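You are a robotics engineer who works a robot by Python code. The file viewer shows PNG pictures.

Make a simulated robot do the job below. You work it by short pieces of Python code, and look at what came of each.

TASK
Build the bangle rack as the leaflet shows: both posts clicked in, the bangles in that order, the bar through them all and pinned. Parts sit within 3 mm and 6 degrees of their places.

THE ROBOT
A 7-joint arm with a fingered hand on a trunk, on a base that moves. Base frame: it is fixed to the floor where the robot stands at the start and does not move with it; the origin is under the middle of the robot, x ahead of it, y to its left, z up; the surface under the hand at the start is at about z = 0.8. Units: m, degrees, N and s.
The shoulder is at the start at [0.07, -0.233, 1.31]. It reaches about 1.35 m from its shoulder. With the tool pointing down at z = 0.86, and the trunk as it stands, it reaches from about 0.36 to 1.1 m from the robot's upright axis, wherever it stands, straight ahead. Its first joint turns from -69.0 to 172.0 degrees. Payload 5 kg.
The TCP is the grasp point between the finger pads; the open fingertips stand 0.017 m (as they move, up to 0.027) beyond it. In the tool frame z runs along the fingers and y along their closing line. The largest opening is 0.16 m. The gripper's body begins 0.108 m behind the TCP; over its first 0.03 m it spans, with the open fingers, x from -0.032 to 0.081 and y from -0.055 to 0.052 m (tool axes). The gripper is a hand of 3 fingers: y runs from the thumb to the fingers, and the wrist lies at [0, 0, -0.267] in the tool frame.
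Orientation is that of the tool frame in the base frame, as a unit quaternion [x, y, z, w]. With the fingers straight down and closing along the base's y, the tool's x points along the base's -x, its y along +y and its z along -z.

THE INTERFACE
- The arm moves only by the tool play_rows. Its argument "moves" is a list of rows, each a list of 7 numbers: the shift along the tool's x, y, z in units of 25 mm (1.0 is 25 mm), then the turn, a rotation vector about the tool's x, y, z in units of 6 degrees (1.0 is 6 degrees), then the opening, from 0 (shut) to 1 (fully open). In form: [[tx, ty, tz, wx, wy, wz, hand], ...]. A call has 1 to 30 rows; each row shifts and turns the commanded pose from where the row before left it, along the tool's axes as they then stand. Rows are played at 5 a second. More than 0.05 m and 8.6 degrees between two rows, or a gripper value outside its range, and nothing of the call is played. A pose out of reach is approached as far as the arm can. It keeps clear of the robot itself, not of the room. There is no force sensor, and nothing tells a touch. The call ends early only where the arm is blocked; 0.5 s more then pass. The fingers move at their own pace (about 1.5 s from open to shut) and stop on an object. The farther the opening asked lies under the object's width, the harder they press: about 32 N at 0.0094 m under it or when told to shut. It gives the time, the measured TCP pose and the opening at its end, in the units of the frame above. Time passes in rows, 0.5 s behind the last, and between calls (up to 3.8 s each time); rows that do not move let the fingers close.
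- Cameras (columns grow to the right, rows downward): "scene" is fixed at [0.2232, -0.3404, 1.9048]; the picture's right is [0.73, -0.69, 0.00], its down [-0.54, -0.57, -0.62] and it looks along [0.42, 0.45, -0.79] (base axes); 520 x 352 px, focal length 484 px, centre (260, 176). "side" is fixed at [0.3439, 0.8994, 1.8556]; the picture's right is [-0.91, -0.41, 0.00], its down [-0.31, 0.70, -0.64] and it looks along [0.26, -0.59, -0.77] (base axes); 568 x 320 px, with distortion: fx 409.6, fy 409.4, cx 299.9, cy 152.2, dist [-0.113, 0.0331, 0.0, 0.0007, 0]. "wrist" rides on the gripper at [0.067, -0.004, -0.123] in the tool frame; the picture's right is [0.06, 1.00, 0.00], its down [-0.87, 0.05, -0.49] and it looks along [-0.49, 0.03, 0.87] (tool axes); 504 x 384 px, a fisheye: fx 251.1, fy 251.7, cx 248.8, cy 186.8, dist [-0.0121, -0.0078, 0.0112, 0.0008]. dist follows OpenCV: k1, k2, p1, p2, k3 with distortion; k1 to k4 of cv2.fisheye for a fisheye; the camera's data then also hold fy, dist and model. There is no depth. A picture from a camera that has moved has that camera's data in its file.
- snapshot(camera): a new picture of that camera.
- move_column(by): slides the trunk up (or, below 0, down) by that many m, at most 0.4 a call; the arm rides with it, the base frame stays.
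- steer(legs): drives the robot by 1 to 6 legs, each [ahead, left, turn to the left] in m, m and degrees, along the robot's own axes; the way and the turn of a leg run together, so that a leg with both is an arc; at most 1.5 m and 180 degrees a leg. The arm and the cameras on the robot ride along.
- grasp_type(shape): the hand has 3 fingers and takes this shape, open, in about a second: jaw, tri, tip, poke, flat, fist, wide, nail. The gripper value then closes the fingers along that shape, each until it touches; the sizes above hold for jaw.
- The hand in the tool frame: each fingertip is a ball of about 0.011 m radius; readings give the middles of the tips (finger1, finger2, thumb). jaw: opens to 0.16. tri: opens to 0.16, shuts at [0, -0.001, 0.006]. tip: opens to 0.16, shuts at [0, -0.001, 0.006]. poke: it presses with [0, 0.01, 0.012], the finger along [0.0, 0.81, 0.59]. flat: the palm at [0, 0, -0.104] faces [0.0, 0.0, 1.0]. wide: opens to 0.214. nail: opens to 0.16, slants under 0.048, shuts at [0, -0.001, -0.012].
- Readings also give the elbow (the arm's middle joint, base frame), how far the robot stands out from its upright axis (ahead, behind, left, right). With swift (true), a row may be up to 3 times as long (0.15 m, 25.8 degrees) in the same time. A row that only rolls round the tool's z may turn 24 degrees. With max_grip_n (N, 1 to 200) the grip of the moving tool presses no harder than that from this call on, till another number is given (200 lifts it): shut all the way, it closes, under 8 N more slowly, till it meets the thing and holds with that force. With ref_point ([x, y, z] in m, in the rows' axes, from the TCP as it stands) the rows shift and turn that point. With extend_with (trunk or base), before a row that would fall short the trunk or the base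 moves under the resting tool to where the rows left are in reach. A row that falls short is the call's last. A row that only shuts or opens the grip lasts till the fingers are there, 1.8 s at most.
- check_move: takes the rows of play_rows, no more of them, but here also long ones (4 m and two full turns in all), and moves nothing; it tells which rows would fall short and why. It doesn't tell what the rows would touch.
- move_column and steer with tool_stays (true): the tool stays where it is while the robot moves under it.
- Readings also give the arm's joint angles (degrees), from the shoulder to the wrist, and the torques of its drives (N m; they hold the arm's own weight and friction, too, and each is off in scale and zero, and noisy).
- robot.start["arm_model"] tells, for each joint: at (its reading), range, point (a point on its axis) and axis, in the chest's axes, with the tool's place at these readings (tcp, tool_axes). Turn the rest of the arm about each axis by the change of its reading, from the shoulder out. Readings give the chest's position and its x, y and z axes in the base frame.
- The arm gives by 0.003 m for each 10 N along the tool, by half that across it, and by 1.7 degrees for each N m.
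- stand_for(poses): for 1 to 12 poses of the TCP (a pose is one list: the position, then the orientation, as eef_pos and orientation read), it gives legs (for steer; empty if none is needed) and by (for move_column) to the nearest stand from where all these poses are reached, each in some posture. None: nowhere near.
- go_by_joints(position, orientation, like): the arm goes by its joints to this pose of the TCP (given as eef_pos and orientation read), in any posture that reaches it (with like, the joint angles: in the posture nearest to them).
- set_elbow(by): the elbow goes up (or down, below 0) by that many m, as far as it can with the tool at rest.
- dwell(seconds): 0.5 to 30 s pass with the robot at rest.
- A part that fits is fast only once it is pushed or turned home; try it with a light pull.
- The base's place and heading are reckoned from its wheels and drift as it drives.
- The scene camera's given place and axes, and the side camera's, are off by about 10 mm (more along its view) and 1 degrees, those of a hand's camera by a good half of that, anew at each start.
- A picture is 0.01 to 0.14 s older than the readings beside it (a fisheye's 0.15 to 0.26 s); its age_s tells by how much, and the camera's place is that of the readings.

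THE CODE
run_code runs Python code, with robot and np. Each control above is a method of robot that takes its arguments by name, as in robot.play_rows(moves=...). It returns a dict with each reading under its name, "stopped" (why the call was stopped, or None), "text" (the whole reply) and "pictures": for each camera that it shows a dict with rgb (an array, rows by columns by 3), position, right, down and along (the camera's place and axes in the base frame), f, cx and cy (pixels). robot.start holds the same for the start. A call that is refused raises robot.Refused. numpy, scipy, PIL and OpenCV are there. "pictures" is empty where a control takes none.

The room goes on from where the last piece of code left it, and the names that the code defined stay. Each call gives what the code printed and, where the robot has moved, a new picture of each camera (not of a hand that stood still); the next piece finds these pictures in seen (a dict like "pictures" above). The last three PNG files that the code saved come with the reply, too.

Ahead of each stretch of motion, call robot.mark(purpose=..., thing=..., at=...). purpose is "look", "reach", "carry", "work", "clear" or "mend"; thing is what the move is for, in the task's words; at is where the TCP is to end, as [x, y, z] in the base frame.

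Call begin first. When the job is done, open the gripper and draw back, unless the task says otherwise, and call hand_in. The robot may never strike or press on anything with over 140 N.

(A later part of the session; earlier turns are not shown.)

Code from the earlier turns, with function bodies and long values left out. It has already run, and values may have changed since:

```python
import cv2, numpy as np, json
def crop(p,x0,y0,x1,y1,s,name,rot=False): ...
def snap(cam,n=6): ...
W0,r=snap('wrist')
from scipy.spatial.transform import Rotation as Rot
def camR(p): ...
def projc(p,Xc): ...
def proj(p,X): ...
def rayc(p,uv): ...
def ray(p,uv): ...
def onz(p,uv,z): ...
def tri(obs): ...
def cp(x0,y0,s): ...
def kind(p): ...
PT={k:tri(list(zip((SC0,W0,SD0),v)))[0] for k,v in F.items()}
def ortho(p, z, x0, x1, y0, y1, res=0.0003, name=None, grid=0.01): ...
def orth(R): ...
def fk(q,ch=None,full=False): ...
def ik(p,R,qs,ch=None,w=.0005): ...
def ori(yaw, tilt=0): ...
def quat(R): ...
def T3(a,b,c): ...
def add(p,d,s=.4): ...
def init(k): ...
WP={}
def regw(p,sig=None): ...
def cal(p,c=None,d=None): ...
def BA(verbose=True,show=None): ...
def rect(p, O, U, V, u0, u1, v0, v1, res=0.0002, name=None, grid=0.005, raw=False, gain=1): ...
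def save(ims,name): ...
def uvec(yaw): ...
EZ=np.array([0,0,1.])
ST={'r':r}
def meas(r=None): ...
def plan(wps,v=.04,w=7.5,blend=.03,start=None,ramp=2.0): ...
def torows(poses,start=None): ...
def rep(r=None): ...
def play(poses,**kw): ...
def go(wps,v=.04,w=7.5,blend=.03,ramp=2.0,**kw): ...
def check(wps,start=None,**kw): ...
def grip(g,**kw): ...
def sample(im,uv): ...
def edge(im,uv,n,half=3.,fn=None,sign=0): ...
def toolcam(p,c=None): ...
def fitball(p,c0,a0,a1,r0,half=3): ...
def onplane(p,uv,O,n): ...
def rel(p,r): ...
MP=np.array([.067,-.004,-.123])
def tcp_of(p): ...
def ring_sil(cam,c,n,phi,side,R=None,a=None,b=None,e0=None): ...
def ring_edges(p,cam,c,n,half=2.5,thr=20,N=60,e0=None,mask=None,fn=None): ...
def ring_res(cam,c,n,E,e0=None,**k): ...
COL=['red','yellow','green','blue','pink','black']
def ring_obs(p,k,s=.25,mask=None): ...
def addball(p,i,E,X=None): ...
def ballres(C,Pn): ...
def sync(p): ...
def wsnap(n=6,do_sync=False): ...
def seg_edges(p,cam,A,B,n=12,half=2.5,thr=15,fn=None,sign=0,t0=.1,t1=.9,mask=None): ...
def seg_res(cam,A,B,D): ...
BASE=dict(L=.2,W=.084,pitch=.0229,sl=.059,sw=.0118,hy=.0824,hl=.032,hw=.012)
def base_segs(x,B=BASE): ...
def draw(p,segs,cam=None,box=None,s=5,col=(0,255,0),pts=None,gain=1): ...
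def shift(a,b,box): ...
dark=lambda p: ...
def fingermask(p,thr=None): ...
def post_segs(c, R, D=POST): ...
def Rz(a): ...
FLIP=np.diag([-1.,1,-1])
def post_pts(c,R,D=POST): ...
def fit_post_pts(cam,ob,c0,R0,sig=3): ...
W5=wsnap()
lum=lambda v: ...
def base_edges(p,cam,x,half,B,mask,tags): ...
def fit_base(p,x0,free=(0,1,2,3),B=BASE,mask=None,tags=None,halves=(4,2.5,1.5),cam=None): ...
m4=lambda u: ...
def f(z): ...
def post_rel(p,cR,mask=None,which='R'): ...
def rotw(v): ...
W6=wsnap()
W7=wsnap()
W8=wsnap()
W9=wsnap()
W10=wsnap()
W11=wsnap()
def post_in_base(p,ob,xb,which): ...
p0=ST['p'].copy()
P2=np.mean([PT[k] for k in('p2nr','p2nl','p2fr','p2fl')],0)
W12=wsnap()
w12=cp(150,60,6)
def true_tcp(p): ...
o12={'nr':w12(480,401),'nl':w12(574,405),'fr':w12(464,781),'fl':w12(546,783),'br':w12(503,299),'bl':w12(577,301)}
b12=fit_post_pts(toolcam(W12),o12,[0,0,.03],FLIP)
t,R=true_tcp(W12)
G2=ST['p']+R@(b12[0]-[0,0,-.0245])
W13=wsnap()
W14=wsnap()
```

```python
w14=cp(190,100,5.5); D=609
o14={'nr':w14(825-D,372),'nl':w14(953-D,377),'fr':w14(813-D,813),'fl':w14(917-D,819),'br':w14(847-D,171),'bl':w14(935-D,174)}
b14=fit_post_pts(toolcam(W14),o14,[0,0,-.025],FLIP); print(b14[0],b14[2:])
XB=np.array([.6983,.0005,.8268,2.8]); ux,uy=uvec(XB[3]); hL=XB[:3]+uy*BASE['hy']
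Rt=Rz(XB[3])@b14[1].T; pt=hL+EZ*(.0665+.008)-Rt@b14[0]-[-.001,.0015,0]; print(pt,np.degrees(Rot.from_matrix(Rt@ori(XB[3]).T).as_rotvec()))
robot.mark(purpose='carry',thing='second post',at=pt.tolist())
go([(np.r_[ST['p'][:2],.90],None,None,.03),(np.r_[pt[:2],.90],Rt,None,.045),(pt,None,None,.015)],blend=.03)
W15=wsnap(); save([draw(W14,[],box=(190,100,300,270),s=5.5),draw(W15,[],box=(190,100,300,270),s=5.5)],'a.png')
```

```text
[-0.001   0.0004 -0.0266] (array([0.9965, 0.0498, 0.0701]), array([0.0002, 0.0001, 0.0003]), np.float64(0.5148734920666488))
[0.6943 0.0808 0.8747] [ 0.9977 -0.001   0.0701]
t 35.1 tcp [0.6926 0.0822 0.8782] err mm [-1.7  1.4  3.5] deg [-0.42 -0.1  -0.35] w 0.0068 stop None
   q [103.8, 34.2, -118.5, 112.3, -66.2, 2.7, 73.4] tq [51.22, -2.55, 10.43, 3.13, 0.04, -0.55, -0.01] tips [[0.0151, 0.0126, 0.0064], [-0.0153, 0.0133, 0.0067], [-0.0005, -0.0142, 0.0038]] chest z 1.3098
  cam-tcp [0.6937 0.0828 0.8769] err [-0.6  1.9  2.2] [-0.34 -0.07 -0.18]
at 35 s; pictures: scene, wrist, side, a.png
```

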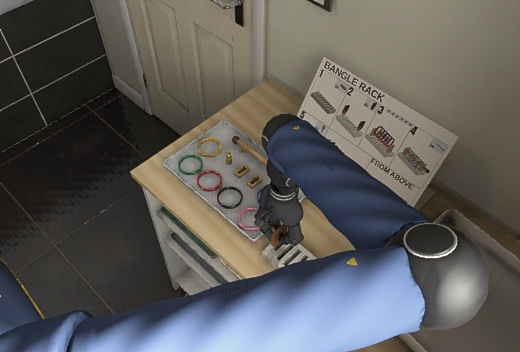

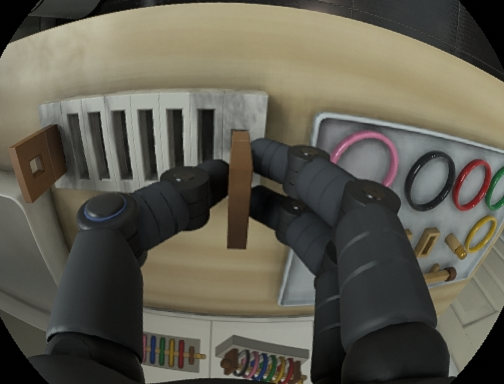

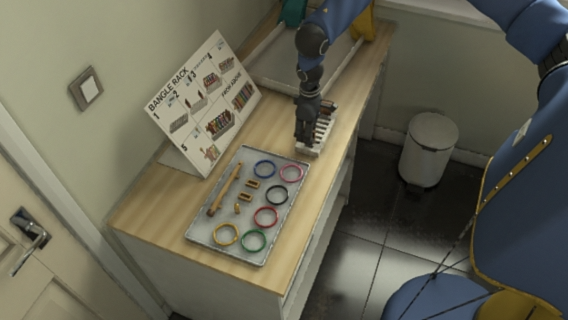

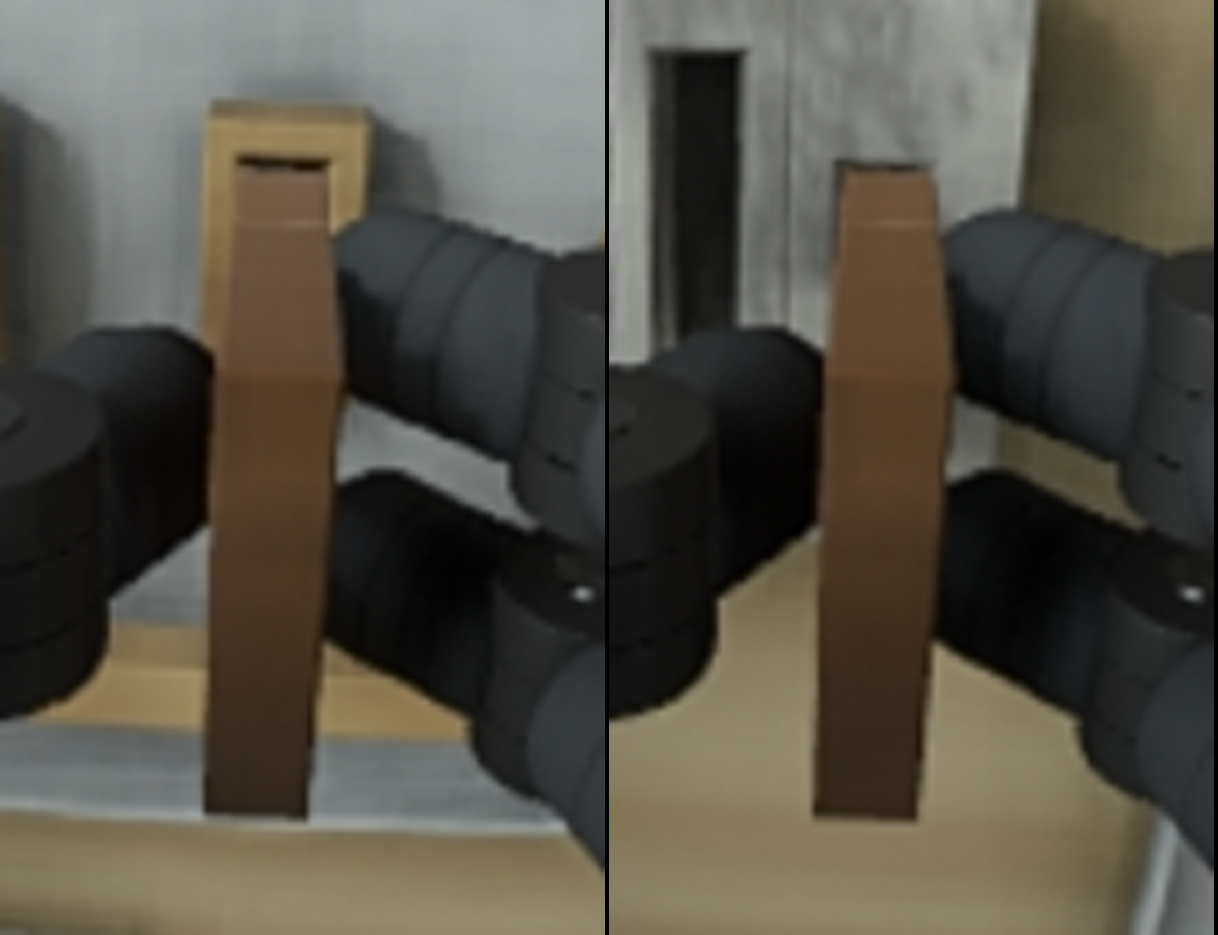

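```python
m15=lambda u:(225<u[0]<256 and u[1]>129) or (u[1]>135 and u[0]>250) or (u[1]>160 and u[0]>120) or (u[0]<68 and u[1]>120)
xb,ten,top=post_rel(W15,b14,m15,'L')
save([draw(W15,base_segs(xb),box=(0,80,280,210),s=4.5,pts=np.vstack([e[2] for e in fit_base.E]))],'a.png')
ux,uy=uvec(xb[3])
save([rect(W15,xb[:3]-uy*(BASE['hy']-.005),ux,EZ,-.035,.035,-.01,.065,.00012,gain=1.5)],'b.png')
```

```text
base [ 0.6976 -0.0003  0.8255  2.8591] tenon-hole [ 1.24  0.97 11.47] top [ 1.18  1.36 77.97] rot [-0.34 -0.05 -0.24]
at 35 s; pictures: a.png, b.png
```

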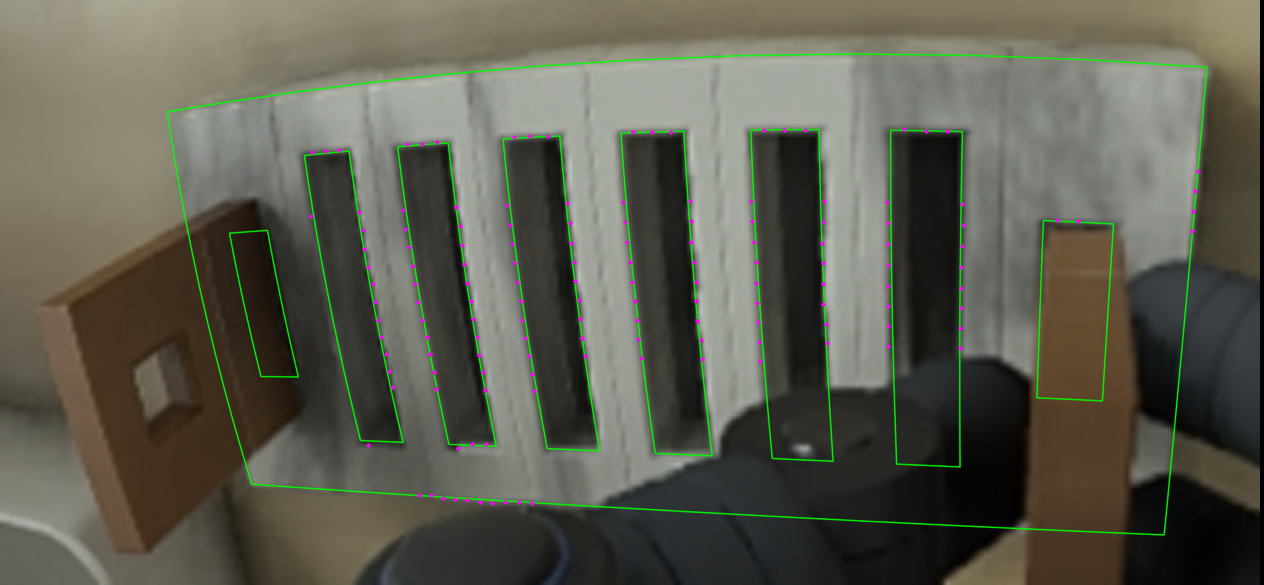

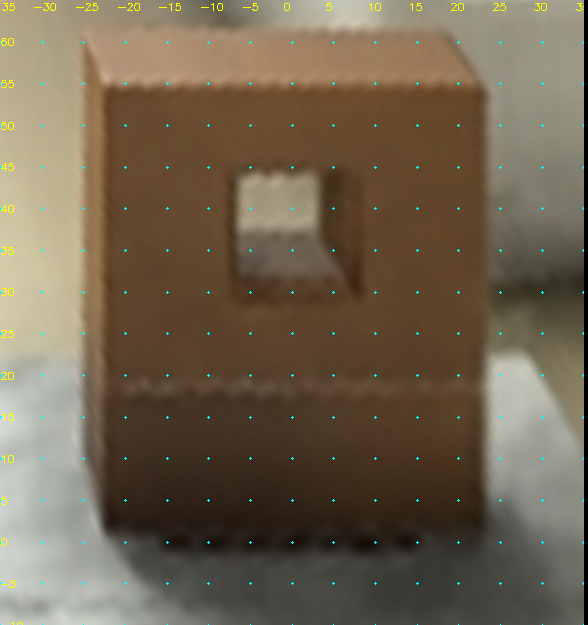

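```python
robot.mark(purpose='carry',thing='second post',at=[.693,.0815,.867])
go([(ST['p']-ux*.0011-uy*.0011-EZ*.010,rotw([.3,0,.2])@ST['R'],None)],v=.004)
W16=wsnap(); xb,ten,top=post_rel(W16,b14,m15,'L')
save([draw(W15,[],box=(190,100,300,200),s=5.5),draw(W16,[],box=(190,100,300,200),s=5.5)],'a.png')
```

```text
t 36.3 tcp [0.6916 0.0813 0.8656] err mm [-1.7  1.6  0.9] deg [-0.5   0.02  0.02] w 0.0068 stop None
   q [103.4, 34.1, -119.4, 112.2, -65.3, 2.1, 72.7] tq [51.7, -1.51, 10.38, 3.62, -0.14, -0.47, -0.05] tips [[0.0151, 0.0126, 0.0064], [-0.0153, 0.0133, 0.0067], [-0.0005, -0.0142, 0.0038]] chest z 1.3084
  cam-tcp [0.6926 0.081  0.8653] err [-0.7  1.3  0.6] [-0.6  -0.    0.17]
base [ 0.6982 -0.0001  0.8245  2.7795] tenon-hole [-0.68 -0.89  0.85] top [-0.67 -0.54 67.35] rot [-0.3   0.01  0.39]
at 36 s; pictures: scene, wrist, side, a.png
```

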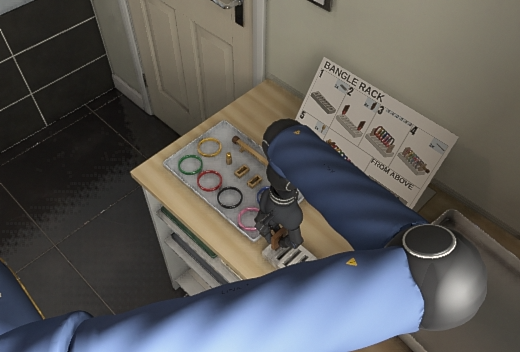

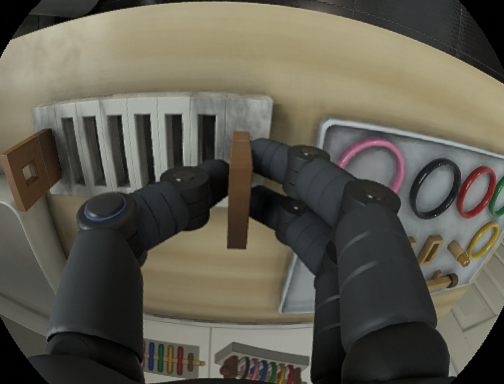

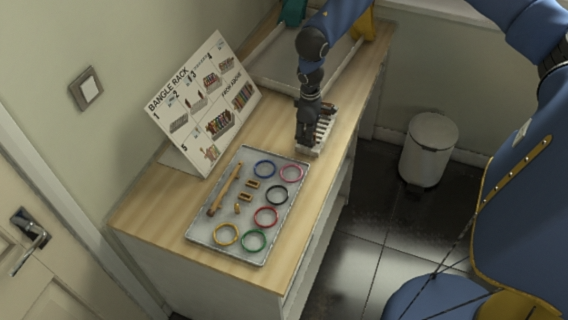

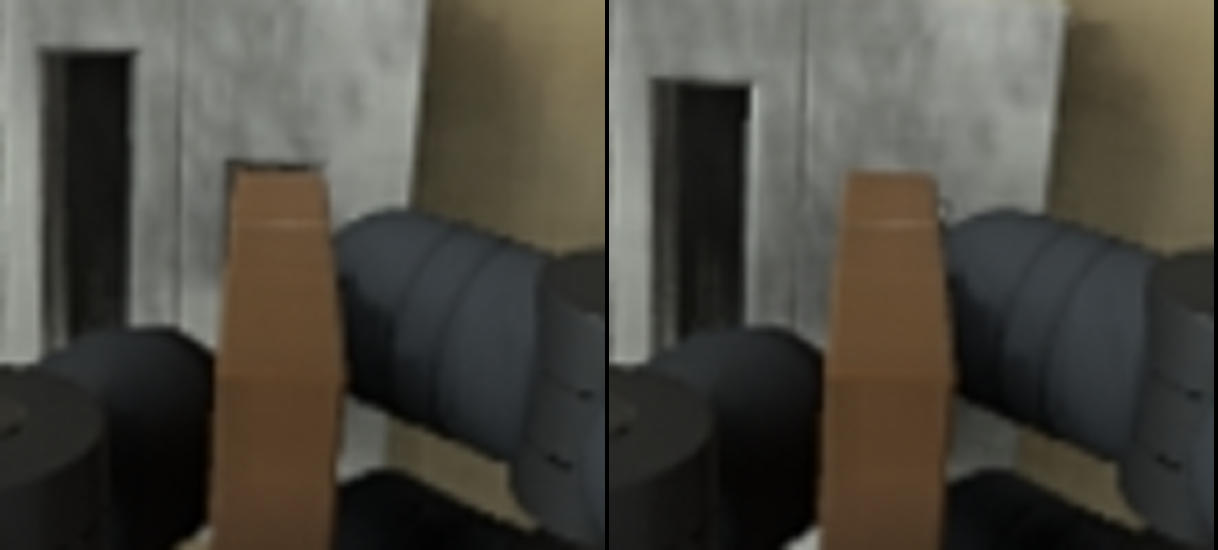

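```python
robot.mark(purpose='work',thing='second post',at=[.6935,.0815,.852])
d=ux*.0006+uy*.0007
go([(ST['p']+d-EZ*.001,None,None,.0012),(ST['p']+d-EZ*.013,None,None,.003)],blend=.0005,max_grip_n=35)
W17=wsnap(); xb,ten,top=post_rel(W17,b14,m15,'L')
save([draw(W16,[],box=(190,100,300,270),s=5.5),draw(W17,[],box=(190,100,300,270),s=5.5)],'a.png')
```

```text
t 38.2 tcp [0.6926 0.0824 0.8548] err mm [-1.2  2.   3.1] deg [-0.49 -0.1  -0.09] w 0.0072 stop None
   q [102.4, 34.1, -119.5, 111.8, -64.7, 1.2, 72.4] tq [49.03, -1.16, 8.16, 4.47, -1.15, -0.05, -0.09] tips [[0.0151, 0.0126, 0.0064], [-0.0153, 0.0133, 0.0067], [0.0012, -0.0126, 0.0043]] chest z 1.3085
  cam-tcp [0.6933 0.0824 0.8536] err [-0.5  2.   1.9] [-0.28 -0.2   0.03]
base [ 0.6983 -0.0002  0.8251  2.6112] tenon-hole [ -0.14   0.76 -11.44] top [-0.37  0.75 55.06] rot [ 0.01 -0.2   0.42]
at 38 s; pictures: scene, wrist, side, a.png
```

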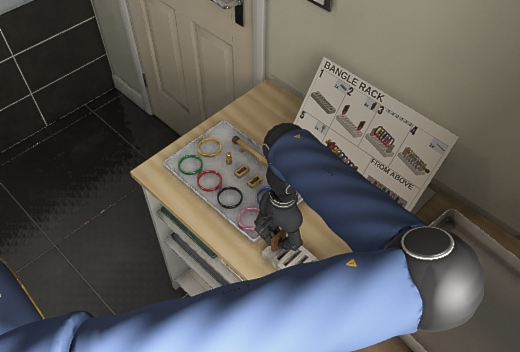

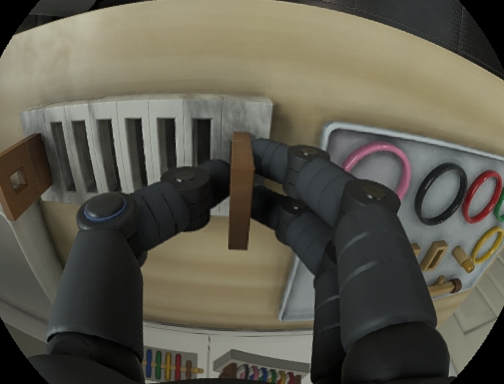

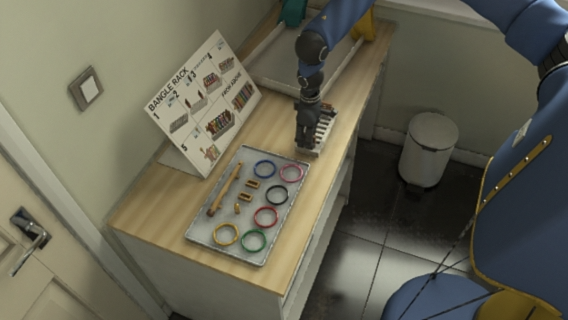

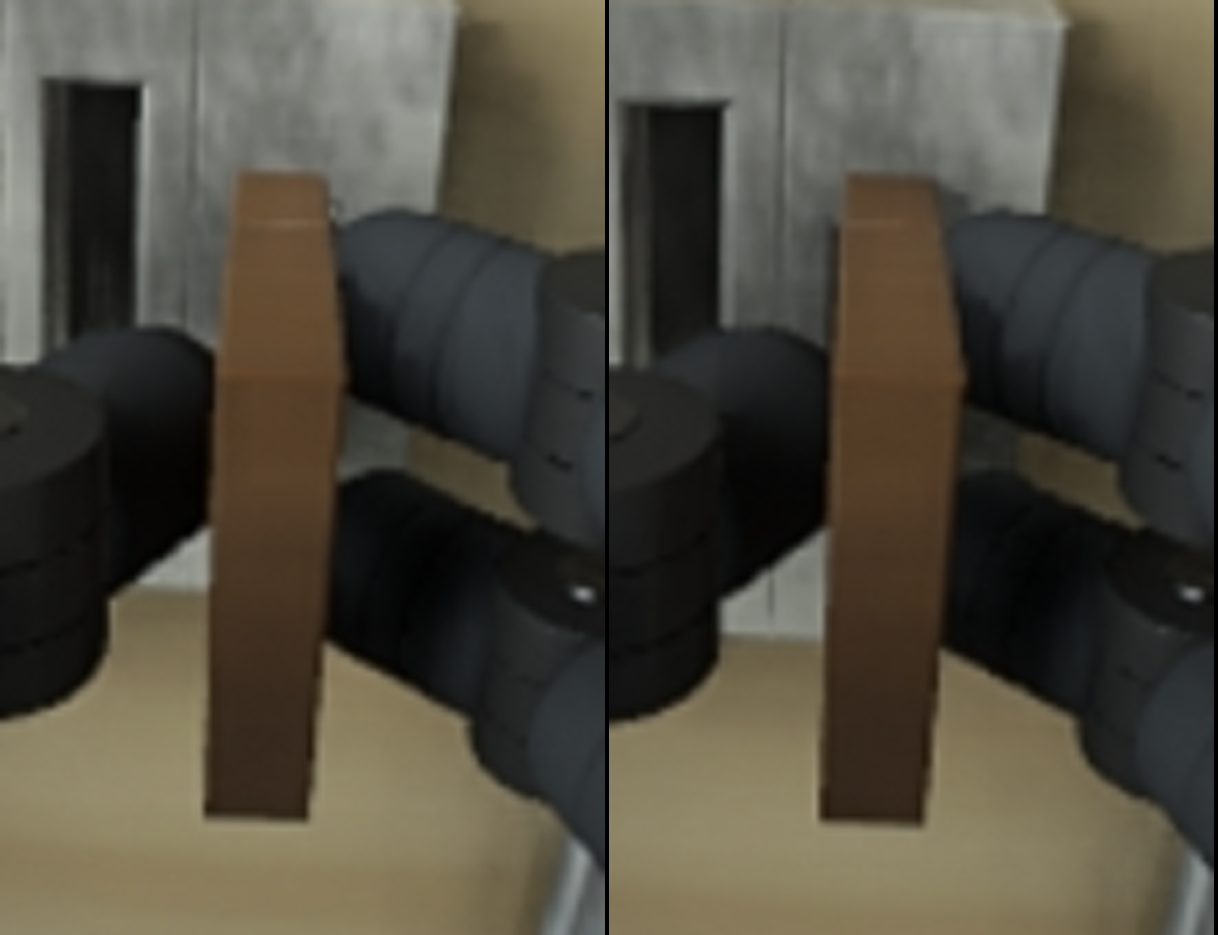

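```python
go([(ST['p']-uy*.0009-EZ*.010,None,None,.0025)])
W18=wsnap(); xb,ten,top=post_rel(W18,b14,m15,'L')
save([draw(W17,[],box=(190,100,300,270),s=5.5),draw(W18,[],box=(190,100,300,270),s=5.5)],'a.png')
```

```text
t 39.7 tcp [0.6931 0.0834 0.8518] err mm [-0.8  3.9 10.1] deg [-0.03 -0.31 -0.09] w 0.0074 stop None
   q [102.0, 34.3, -119.4, 111.4, -64.4, 1.1, 72.0] tq [38.57, -2.3, 2.33, 3.52, -0.63, -0.54, -0.13] tips [[0.0146, 0.013, 0.0046], [-0.0153, 0.0133, 0.0067], [0.0012, -0.0126, 0.0043]] chest z 1.3085
  cam-tcp [0.6936 0.0821 0.8521] err [-0.3  2.6 10.4] [-0.06 -0.14 -0.06]
base [ 0.6979 -0.0002  0.8262  2.6267] tenon-hole [  0.55   0.56 -14.06] top [ 0.37  0.3  52.44] rot [ 0.23 -0.16  0.32]
at 40 s; pictures: scene, wrist, side, a.png
```

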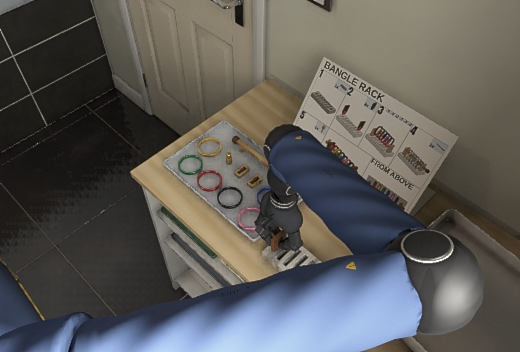

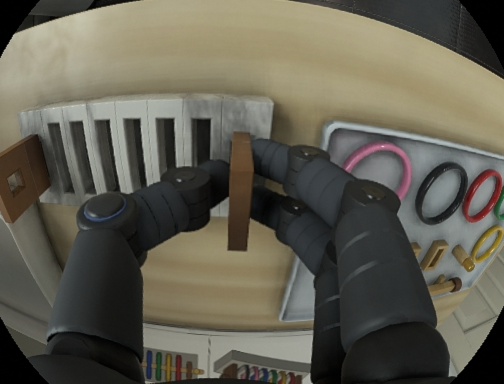

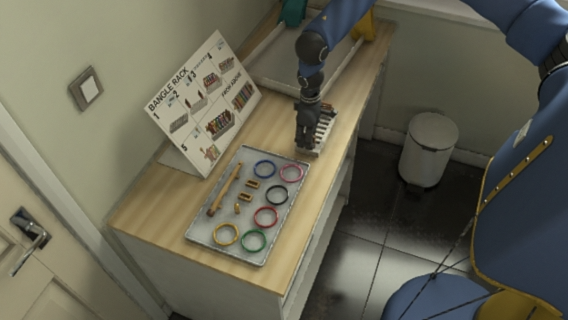

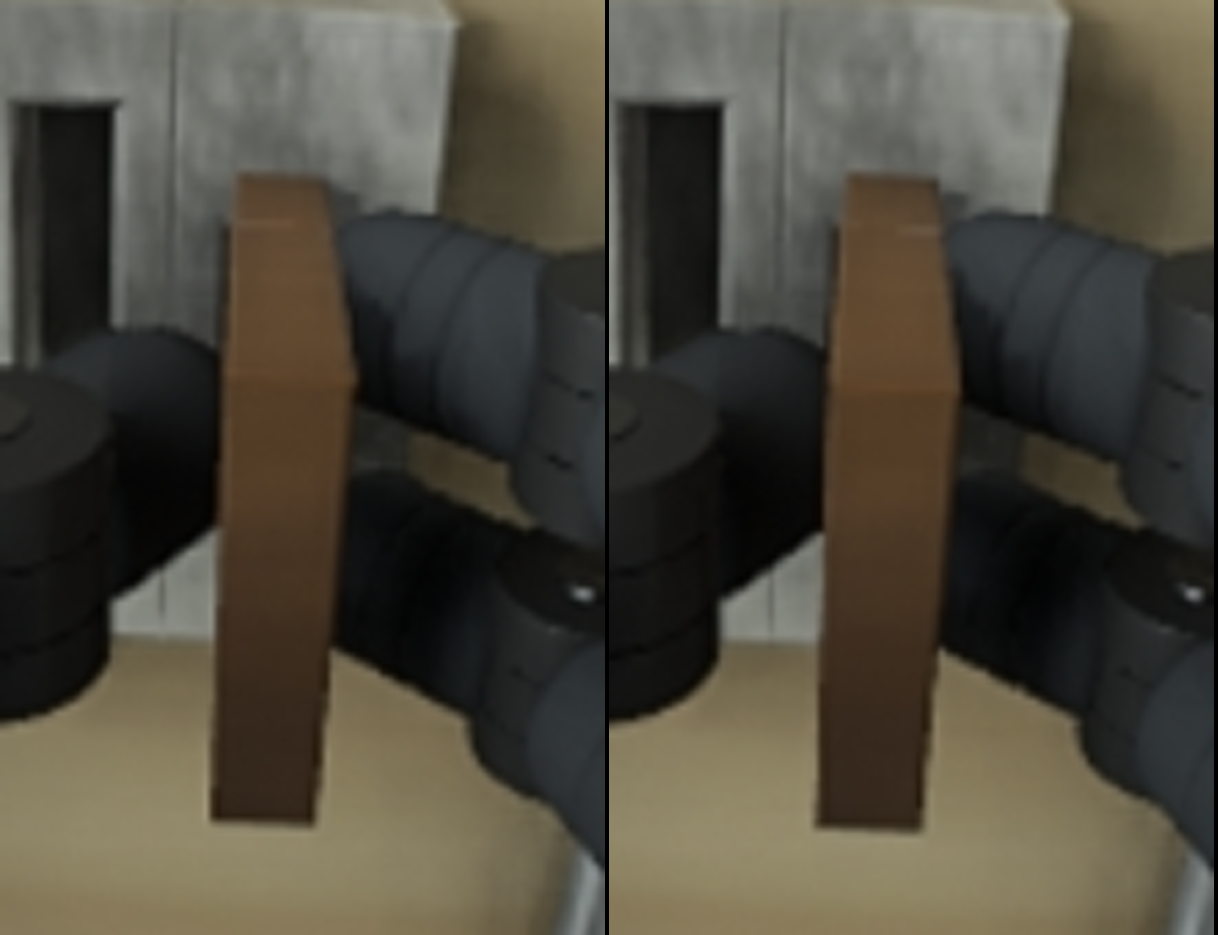

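```python
SD18,_=snap('side')
robot.mark(purpose='work',thing='second post',at=[.6935,.082,.855])
go([(ST['p']+EZ*.0135,None,None,.004)])
W19=wsnap(); xb,ten,top=post_rel(W19,b14,m15,'L'); SD19,_=snap('side')
print('base in hand picture',shift(W18,W19,(185,95,228,150)),'tray',shift(W18,W19,(410,150,490,230)),'post',shift(W18,W19,(226,200,254,256)))
print('side: base left end',shift(SD18,SD19,(293,145,322,160)))
save([draw(W18,[],box=(190,90,400,270),s=3),draw(W19,[],box=(190,90,400,270),s=3)],'a.png')
```

```text
t 41.3 tcp [0.6923 0.0816 0.8568] err mm [-1.6  2.1  1.6] deg [-0.15  0.03 -0.09] w 0.0072 stop None
   q [102.3, 34.5, -119.1, 112.0, -64.9, 1.3, 72.3] tq [54.08, -0.69, 11.46, 2.88, -0.86, -0.54, -0.05] tips [[0.015, 0.0131, 0.0061], [-0.0153, 0.0133, 0.0067], [0.0012, -0.0126, 0.0043]] chest z 1.3089
  cam-tcp [0.6926 0.0805 0.8566] err [-1.3  1.   1.4] [-0.09 -0.09  0.02]
base [ 0.6976 -0.0016  0.8289  3.0099] tenon-hole [  0.35   0.46 -12.22] top [ 0.22  0.22 54.28] rot [ 0.21 -0.1   0.01]
base in hand picture (0.996, array([ 0.2586, -0.2123])) tray (0.993, array([-0.9758,  0.6012])) post (0.99, array([-0.2988, -1.335 ]))
side: base left end (0.976, array([ 0.5971, -0.4073]))
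at 41 s; pictures: scene, wrist, side, a.png
```

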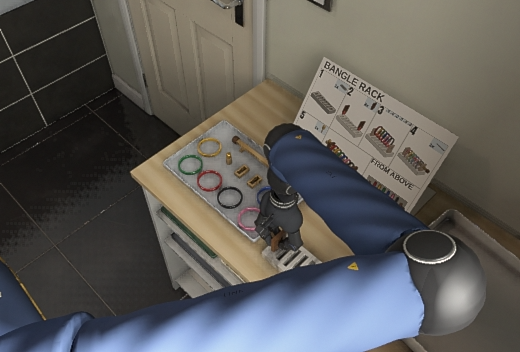

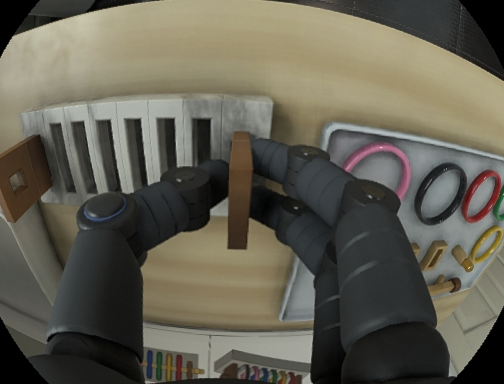

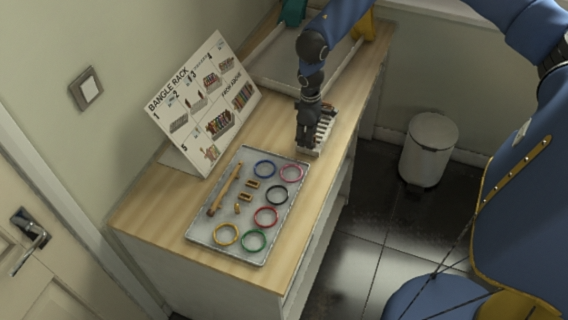

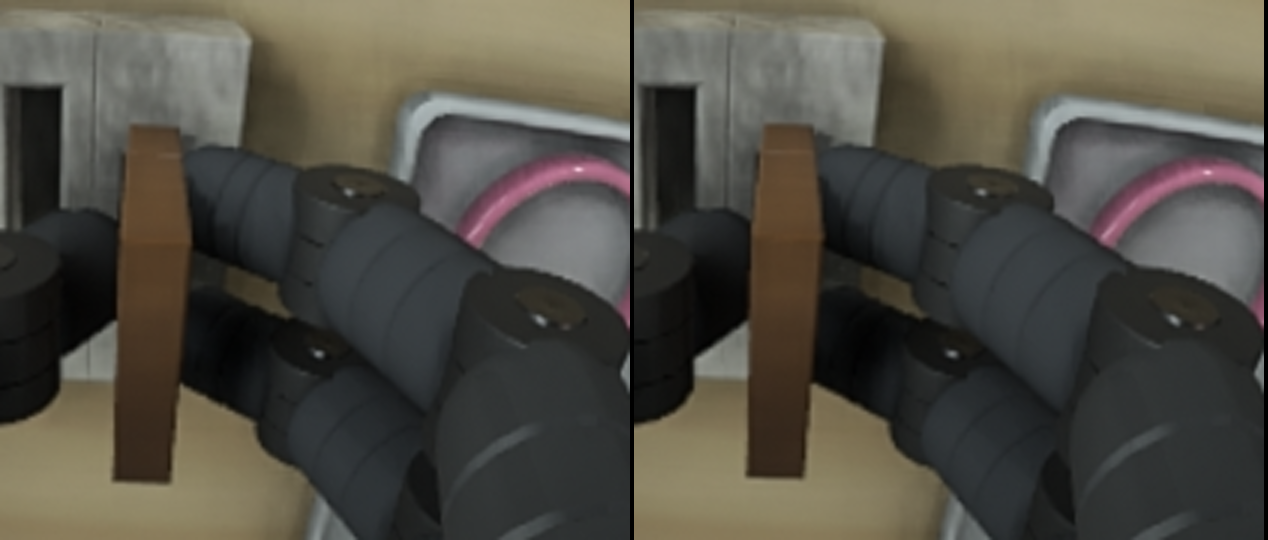

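```python
p0=ST['p'].copy()
robot.mark(purpose='clear',thing='second post',at=[.70,.11,.94])
play([(p0-EZ*.002,ST['R'],0),(p0-EZ*.0035,ST['R'],0),(p0-EZ*.0035,ST['R'],.1),(p0-EZ*.0035,ST['R'],.2),(p0-EZ*.003,ST['R'],.25)]+
     plan([(np.r_[p0[:2],.915],None,.4,.025),([.70,.14,.945],None,.7,.03)],start=(p0-EZ*.003,ST['R'],.25),blend=.02))
robot.mark(purpose='reach',thing='red bangle',at=[.704,.374,.87])
r=robot.grasp_type(shape='tip'); ST['r']=r; ST['g']=1.0; rep(r); print(r['text'])
W20=wsnap(); SD20,_=snap('side'); crop(SD20,255,60,345,170,9,'a.png')
```

```text
t 45.3 tcp [0.6979 0.1427 0.9477] err mm [-2.1  2.7  2.7] deg [-0.38 -0.09 -0.09] w 0.1057 stop None
   q [107.8, 29.5, -114.7, 112.1, -68.9, 8.3, 78.0] tq [51.0, -2.85, 10.91, 1.48, 0.02, -0.62, 0.03] tips [[0.0152, 0.0652, 0.0077], [-0.0155, 0.0658, 0.0074], [-0.0006, -0.0669, 0.005]] chest z 1.3099
t 46.3 tcp [0.6968 0.1422 0.9459] err mm [-3.2  2.2  0.9] deg [-0.26 -0.09 -0.09] w 0.16 stop None
   q [107.8, 29.5, -114.7, 112.1, -68.9, 8.3, 78.0] tq [52.0, -1.0, 11.0, 1.47, -0.05, -0.43, -0.01] tips [[0.0155, 0.091, 0.0073], [-0.0143, 0.0908, 0.0058], [0.0004, -0.0909, 0.005]] chest z 1.3099
time: 46.3
eef_pos: [0.6968, 0.1422, 0.9459]
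orientation: [-0.026, 1.0, 0.009, 0.001]
gripper_width: 0.16
shape: tip
fingertips: [[0.0155, 0.091, 0.0073], [-0.0143, 0.0908, 0.0058], [0.0004, -0.0909, 0.005]]
joint angles: [107.8, 29.5, -114.7, 112.1, -68.9, 8.3, 78.0]
joint torques: [52.0, -1.0, 11.0, 1.47, -0.05, -0.43, -0.01]
elbow: [0.556, -0.2421, 1.4501]
trunk travel left (down, up): [-0.7, 0.24]
robot x, y, heading: [-0.0027, 0.2375, 0.1]
stands out: [0.747, 0.28, 0.28, 0.576]
chest position: [0.0052, 0.2347, 1.3099]
chest axes: [[1.0, 0.0012, -0.0048], [-0.0012, 1.0, 0.0032], [0.0048, -0.0032, 1.0]]
  cam-tcp [0.699  0.1438 0.9464] err [-1.   3.8  1.4] [-0.36 -0.09 -0.01]
at 46 s; pictures: scene, wrist, side, a.png
```

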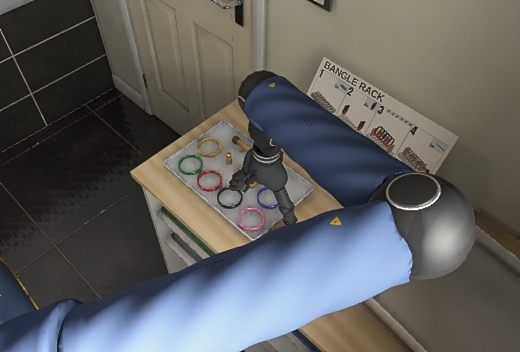

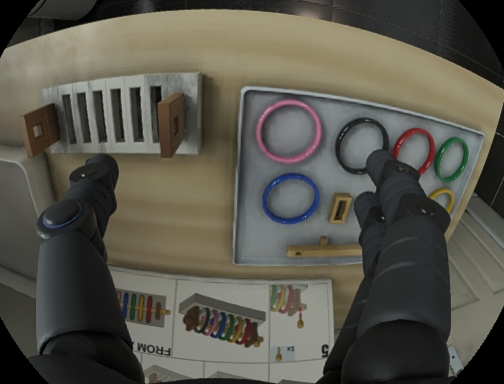

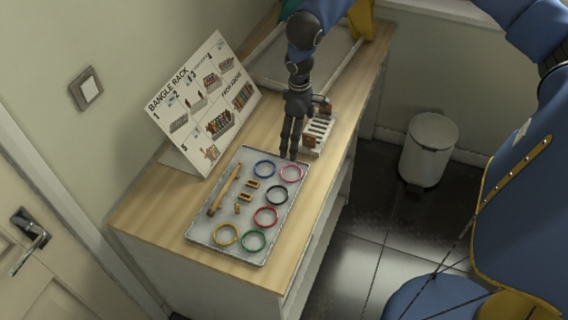

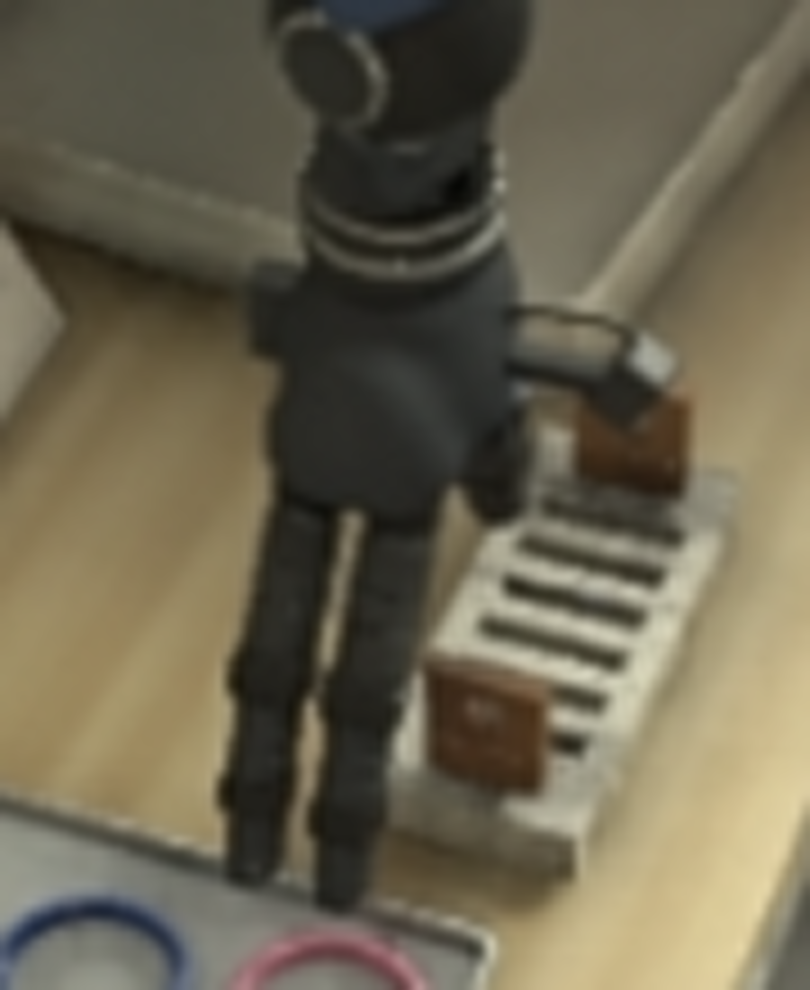

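```python
xb,_,n=fit_base(W20,XB,mask=lambda u:(150<u[0]<188 and u[1]>90) or (u[0]<62 and u[1]>100) or u[1]>150); print(xb,n); XB20=xb
for k in ('pink','blue','green'): print(k,ring_obs(W20,k,.3))
BA(show=COL)
print(fit_base(W20,XB,mask=lambda u:(150<u[0]<188 and u[1]>90) or (u[0]<62 and u[1]>100) or u[1]>150))
t,R=true_tcp(W20); ST['p'],ST['R']=t,R
hov=np.r_[PT['red'][:2],.875]
wps=[(np.r_[PT['red'][:2]+[-.005,-.03],.92],ori(40,38),.092/.16),(hov,ori(45,45),None)]
check(wps)
robot.mark(purpose='reach',thing='red bangle',at=hov.tolist())
go(wps)
W21=wsnap(); SD21,_=snap('side'); crop(SD21,225,130,345,260,8,'a.png')
```

```text
[0.698  0.0001 0.8264 3.2431] 133
pink (array([0.705 , 0.1971]), 120, np.float64(0.2224845772268936))
blue (array([0.7901, 0.216 ]), 120, np.float64(0.23469538261951994))
green (array([0.7   , 0.4573]), 116, np.float64(0.2849483325210962))
rms 0.4611917734676592
scene [ 3.6759 -7.9437  1.0331] [-0.018   0.0311 -0.7067]
side [ 0.9526  0.2779 -1.2914] [-0.0528 -0.6037  0.2939]
wrist [ 4.1531 -0.2067  0.3531] [-0.0044  0.5315 -0.0288]
wrist sd [0.4924 0.4751 0.5776] [0.1773 0.1166 0.1163]
  d [ 0.3  2.1 -0.3] [0.01 0.04 0.1 ]
  d [ 0.2  1.1 -0.4] [-0.02 -0.02  0.01]
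  d [0.1 0.1 0.5] [ 0.03 -0.03  0.01]
  d [-0.2 -0.3 -0.2] [-0.01  0.01 -0.03]
  d [-0.1 -0.2  0.4] [ 0.   -0.02  0.03]
  d [0.3 0.3 0.5] [-0.   -0.02 -0.08]
  d [ 0. -0.  0.] [-0.  0. -0.]
  d [ 0.  0. -0.] [-0.  0. -0.]
  d [-0.  0. -0.] [ 0. -0. -0.]
  d [ 0.  0. -0.] [-0. -0.  0.]
  d [-0. -0. -0.] [-0.  0. -0.]
  d [ 0. -0. -0.] [ 0. -0. -0.]
  d [-0. -0. -0.] [-0. -0. -0.]
  d [-0.1 -0.1  0. ] [-0.    0.01 -0.  ]
red [0.7041 0.3737 0.8109]
yellow [0.7837 0.4728 0.8109]
green [0.6999 0.4576 0.8108]
blue [0.7899 0.2157 0.8109]
pink [0.7048 0.1969 0.8111]
black [0.7088 0.2903 0.8108]
(array([ 0.6979, -0.    ,  0.8264,  3.2284]), 0.22, 133)
11 every row is in reach
fingertips at the last pose, as now bent (base frame): [[0.636, 0.433, 0.86], [0.65, 0.447, 0.882], [0.771, 0.31, 0.872]]
t 49.0 tcp [0.7028 0.3722 0.8763] err mm [-1.3 -1.5  1.3] deg [-0.4   0.08 -0.23] w 0.0898 stop None
   q [92.4, 25.1, -116.8, 120.3, -28.1, -40.4, 30.0] tq [49.92, 0.8, 10.87, 7.06, 1.93, -1.12, 0.04] tips [[0.0152, 0.0521, 0.0067], [-0.0151, 0.0526, 0.0064], [-0.0005, -0.0567, 0.0053]] chest z 1.3101
  cam-tcp [0.7036 0.3733 0.8767] err [-0.5 -0.4  1.7] [-0.28 -0.02 -0.08]
at 49 s; pictures: scene, wrist, side, a.png
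```

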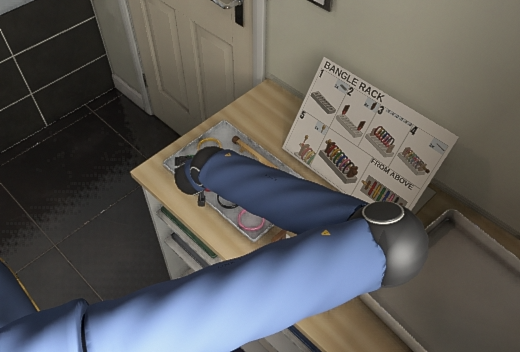

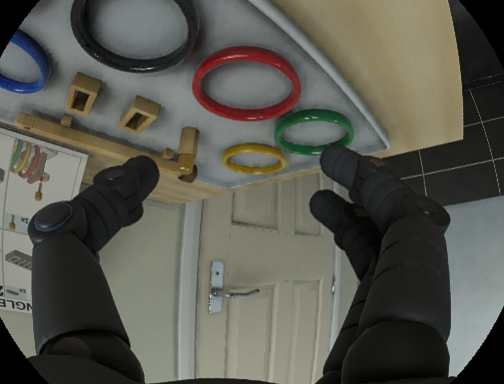

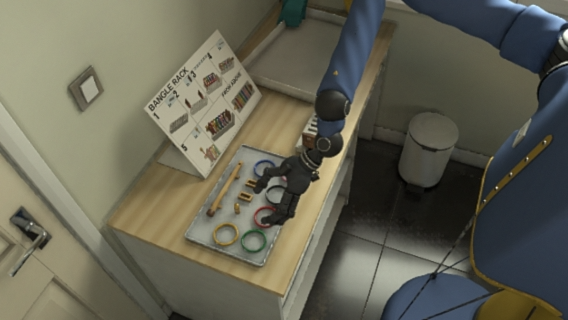

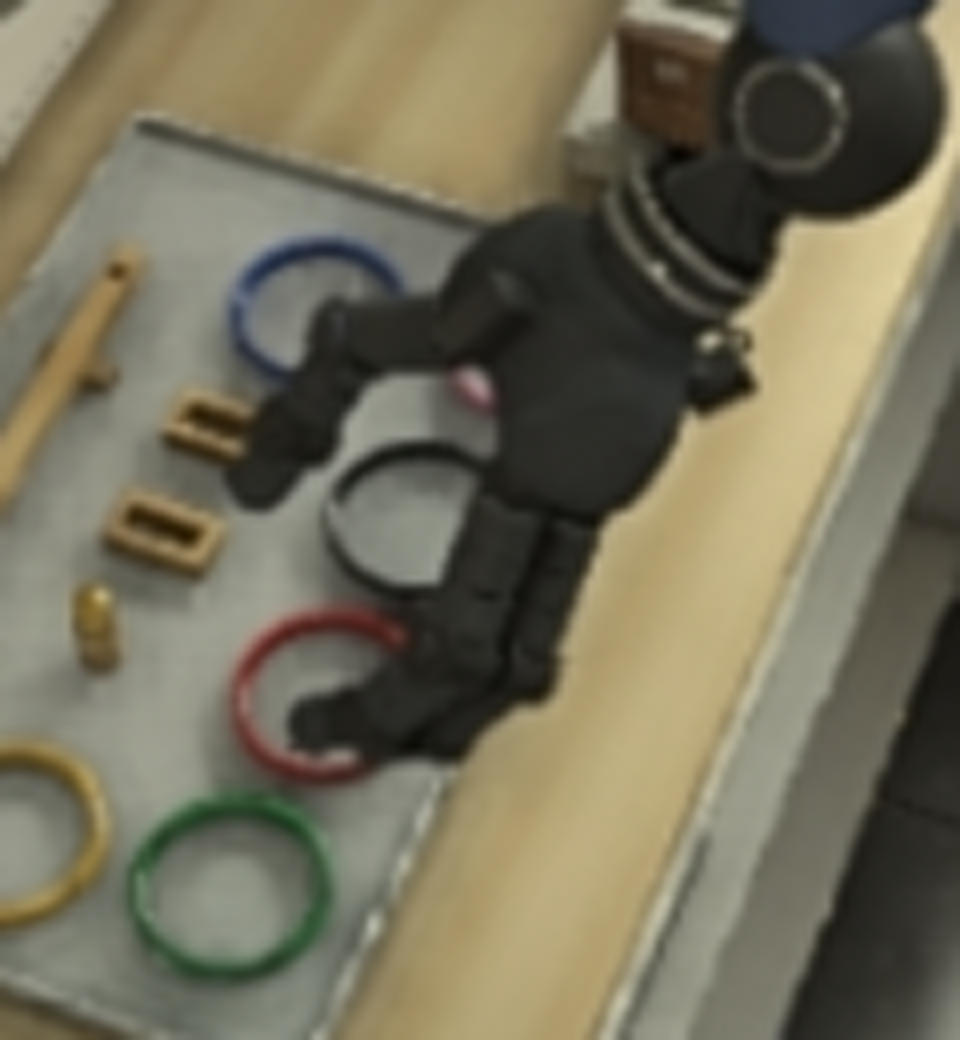

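```python
for p in (W13,W14,W15,W16,W17,W18,W19): WP.pop(id(p),None)
m21=lambda u,f,s:(u[0]>318 and u[1]>140)
for k in ('red','yellow','green','black','blue'): print(k,ring_obs(W21,k,.3 if k in('red','yellow','green') else .6,mask=m21))
for nm,c0,a0,a1,r0,i in [('f1',(338,163),150,290,17,0),('f2',(326,207),130,290,16,1),('th',(140,174),-110,30,19,2)]:
    c,r_,E,sd_=fitball(W21,c0,a0,a1,r0); print(nm,c,r_,len(E),sd_,proj(toolcam(W21),W21['tips'][i])); addball(W21,i,E)
BA(show=COL+['_rad','hL','pin'])
crop(W21,20,120,200,300,6,'a.png'); crop(W21,290,120,470,300,6,'b.png')
```

```text
red (array([0.7032, 0.3739]), 116, np.float64(0.41301586111351574))
yellow (array([0.7841, 0.4744]), 113, np.float64(0.41413233121871473))
green (array([0.6992, 0.4586]), 94, np.float64(0.3459296925892819))
black (array([0.7075, 0.2902]), 68, np.float64(0.37058054065874363))
blue (array([0.7884, 0.2164]), 55, np.float64(0.32732142884138166))
f1 [335.4093 160.9236] 16.280509065238483 19 0.23711176808861417 [[330.0466 159.4973]]
f2 [325.0376 205.1098] 16.272251820917734 25 0.19803518177036644 [[320.8121 203.5813]]
th [140.1643 173.9005] 18.839755564612442 23 0.34207713773728926 [[145.4594 174.6721]]
rms 0.6726081183800273
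scene [ 4.9968 -8.2741  1.7822] [-0.04   -0.028  -0.7312]
side [ 1.0023  0.6797 -0.3812] [-0.061  -0.6245  0.2438]
wrist [3.58   0.2967 1.8328] [ 0.1878  0.6337 -0.0503]
wrist sd [0.3576 0.377  0.4477] [0.1374 0.0966 0.0967]
  d [ 0.7  2.5 -0.3] [0.01 0.01 0.1 ]
  d [ 0.4  1.3 -0.1] [-0.01 -0.03  0.01]
  d [-0.1  0.4  0.8] [ 0.05 -0.03  0.01]
  d [-0.5  0.1  0.1] [ 0.02  0.02 -0.02]
  d [0.  0.1 0.5] [ 0.03 -0.03  0.03]
  d [0.  0.7 0.9] [ 0.02 -0.01 -0.08]
  d [-0.   0.   0.1] [ 0.04 -0.01  0.01]
  d [ 0.  -0.3 -0.2] [-0.06  0.03 -0.05]
red [0.7042 0.374  0.8103]
yellow [0.7837 0.4731 0.8103]
green [0.6998 0.458  0.8102]
blue [0.7902 0.216  0.81  ]
pink [0.705  0.1971 0.8104]
black [0.709  0.2905 0.81  ]
_rad [0.0094 0.0107 0.    ]
hL [0.6954 0.0829 0.8263]
pin [0.7907 0.3896 0.8413]
at 49 s; pictures: a.png, b.png
```

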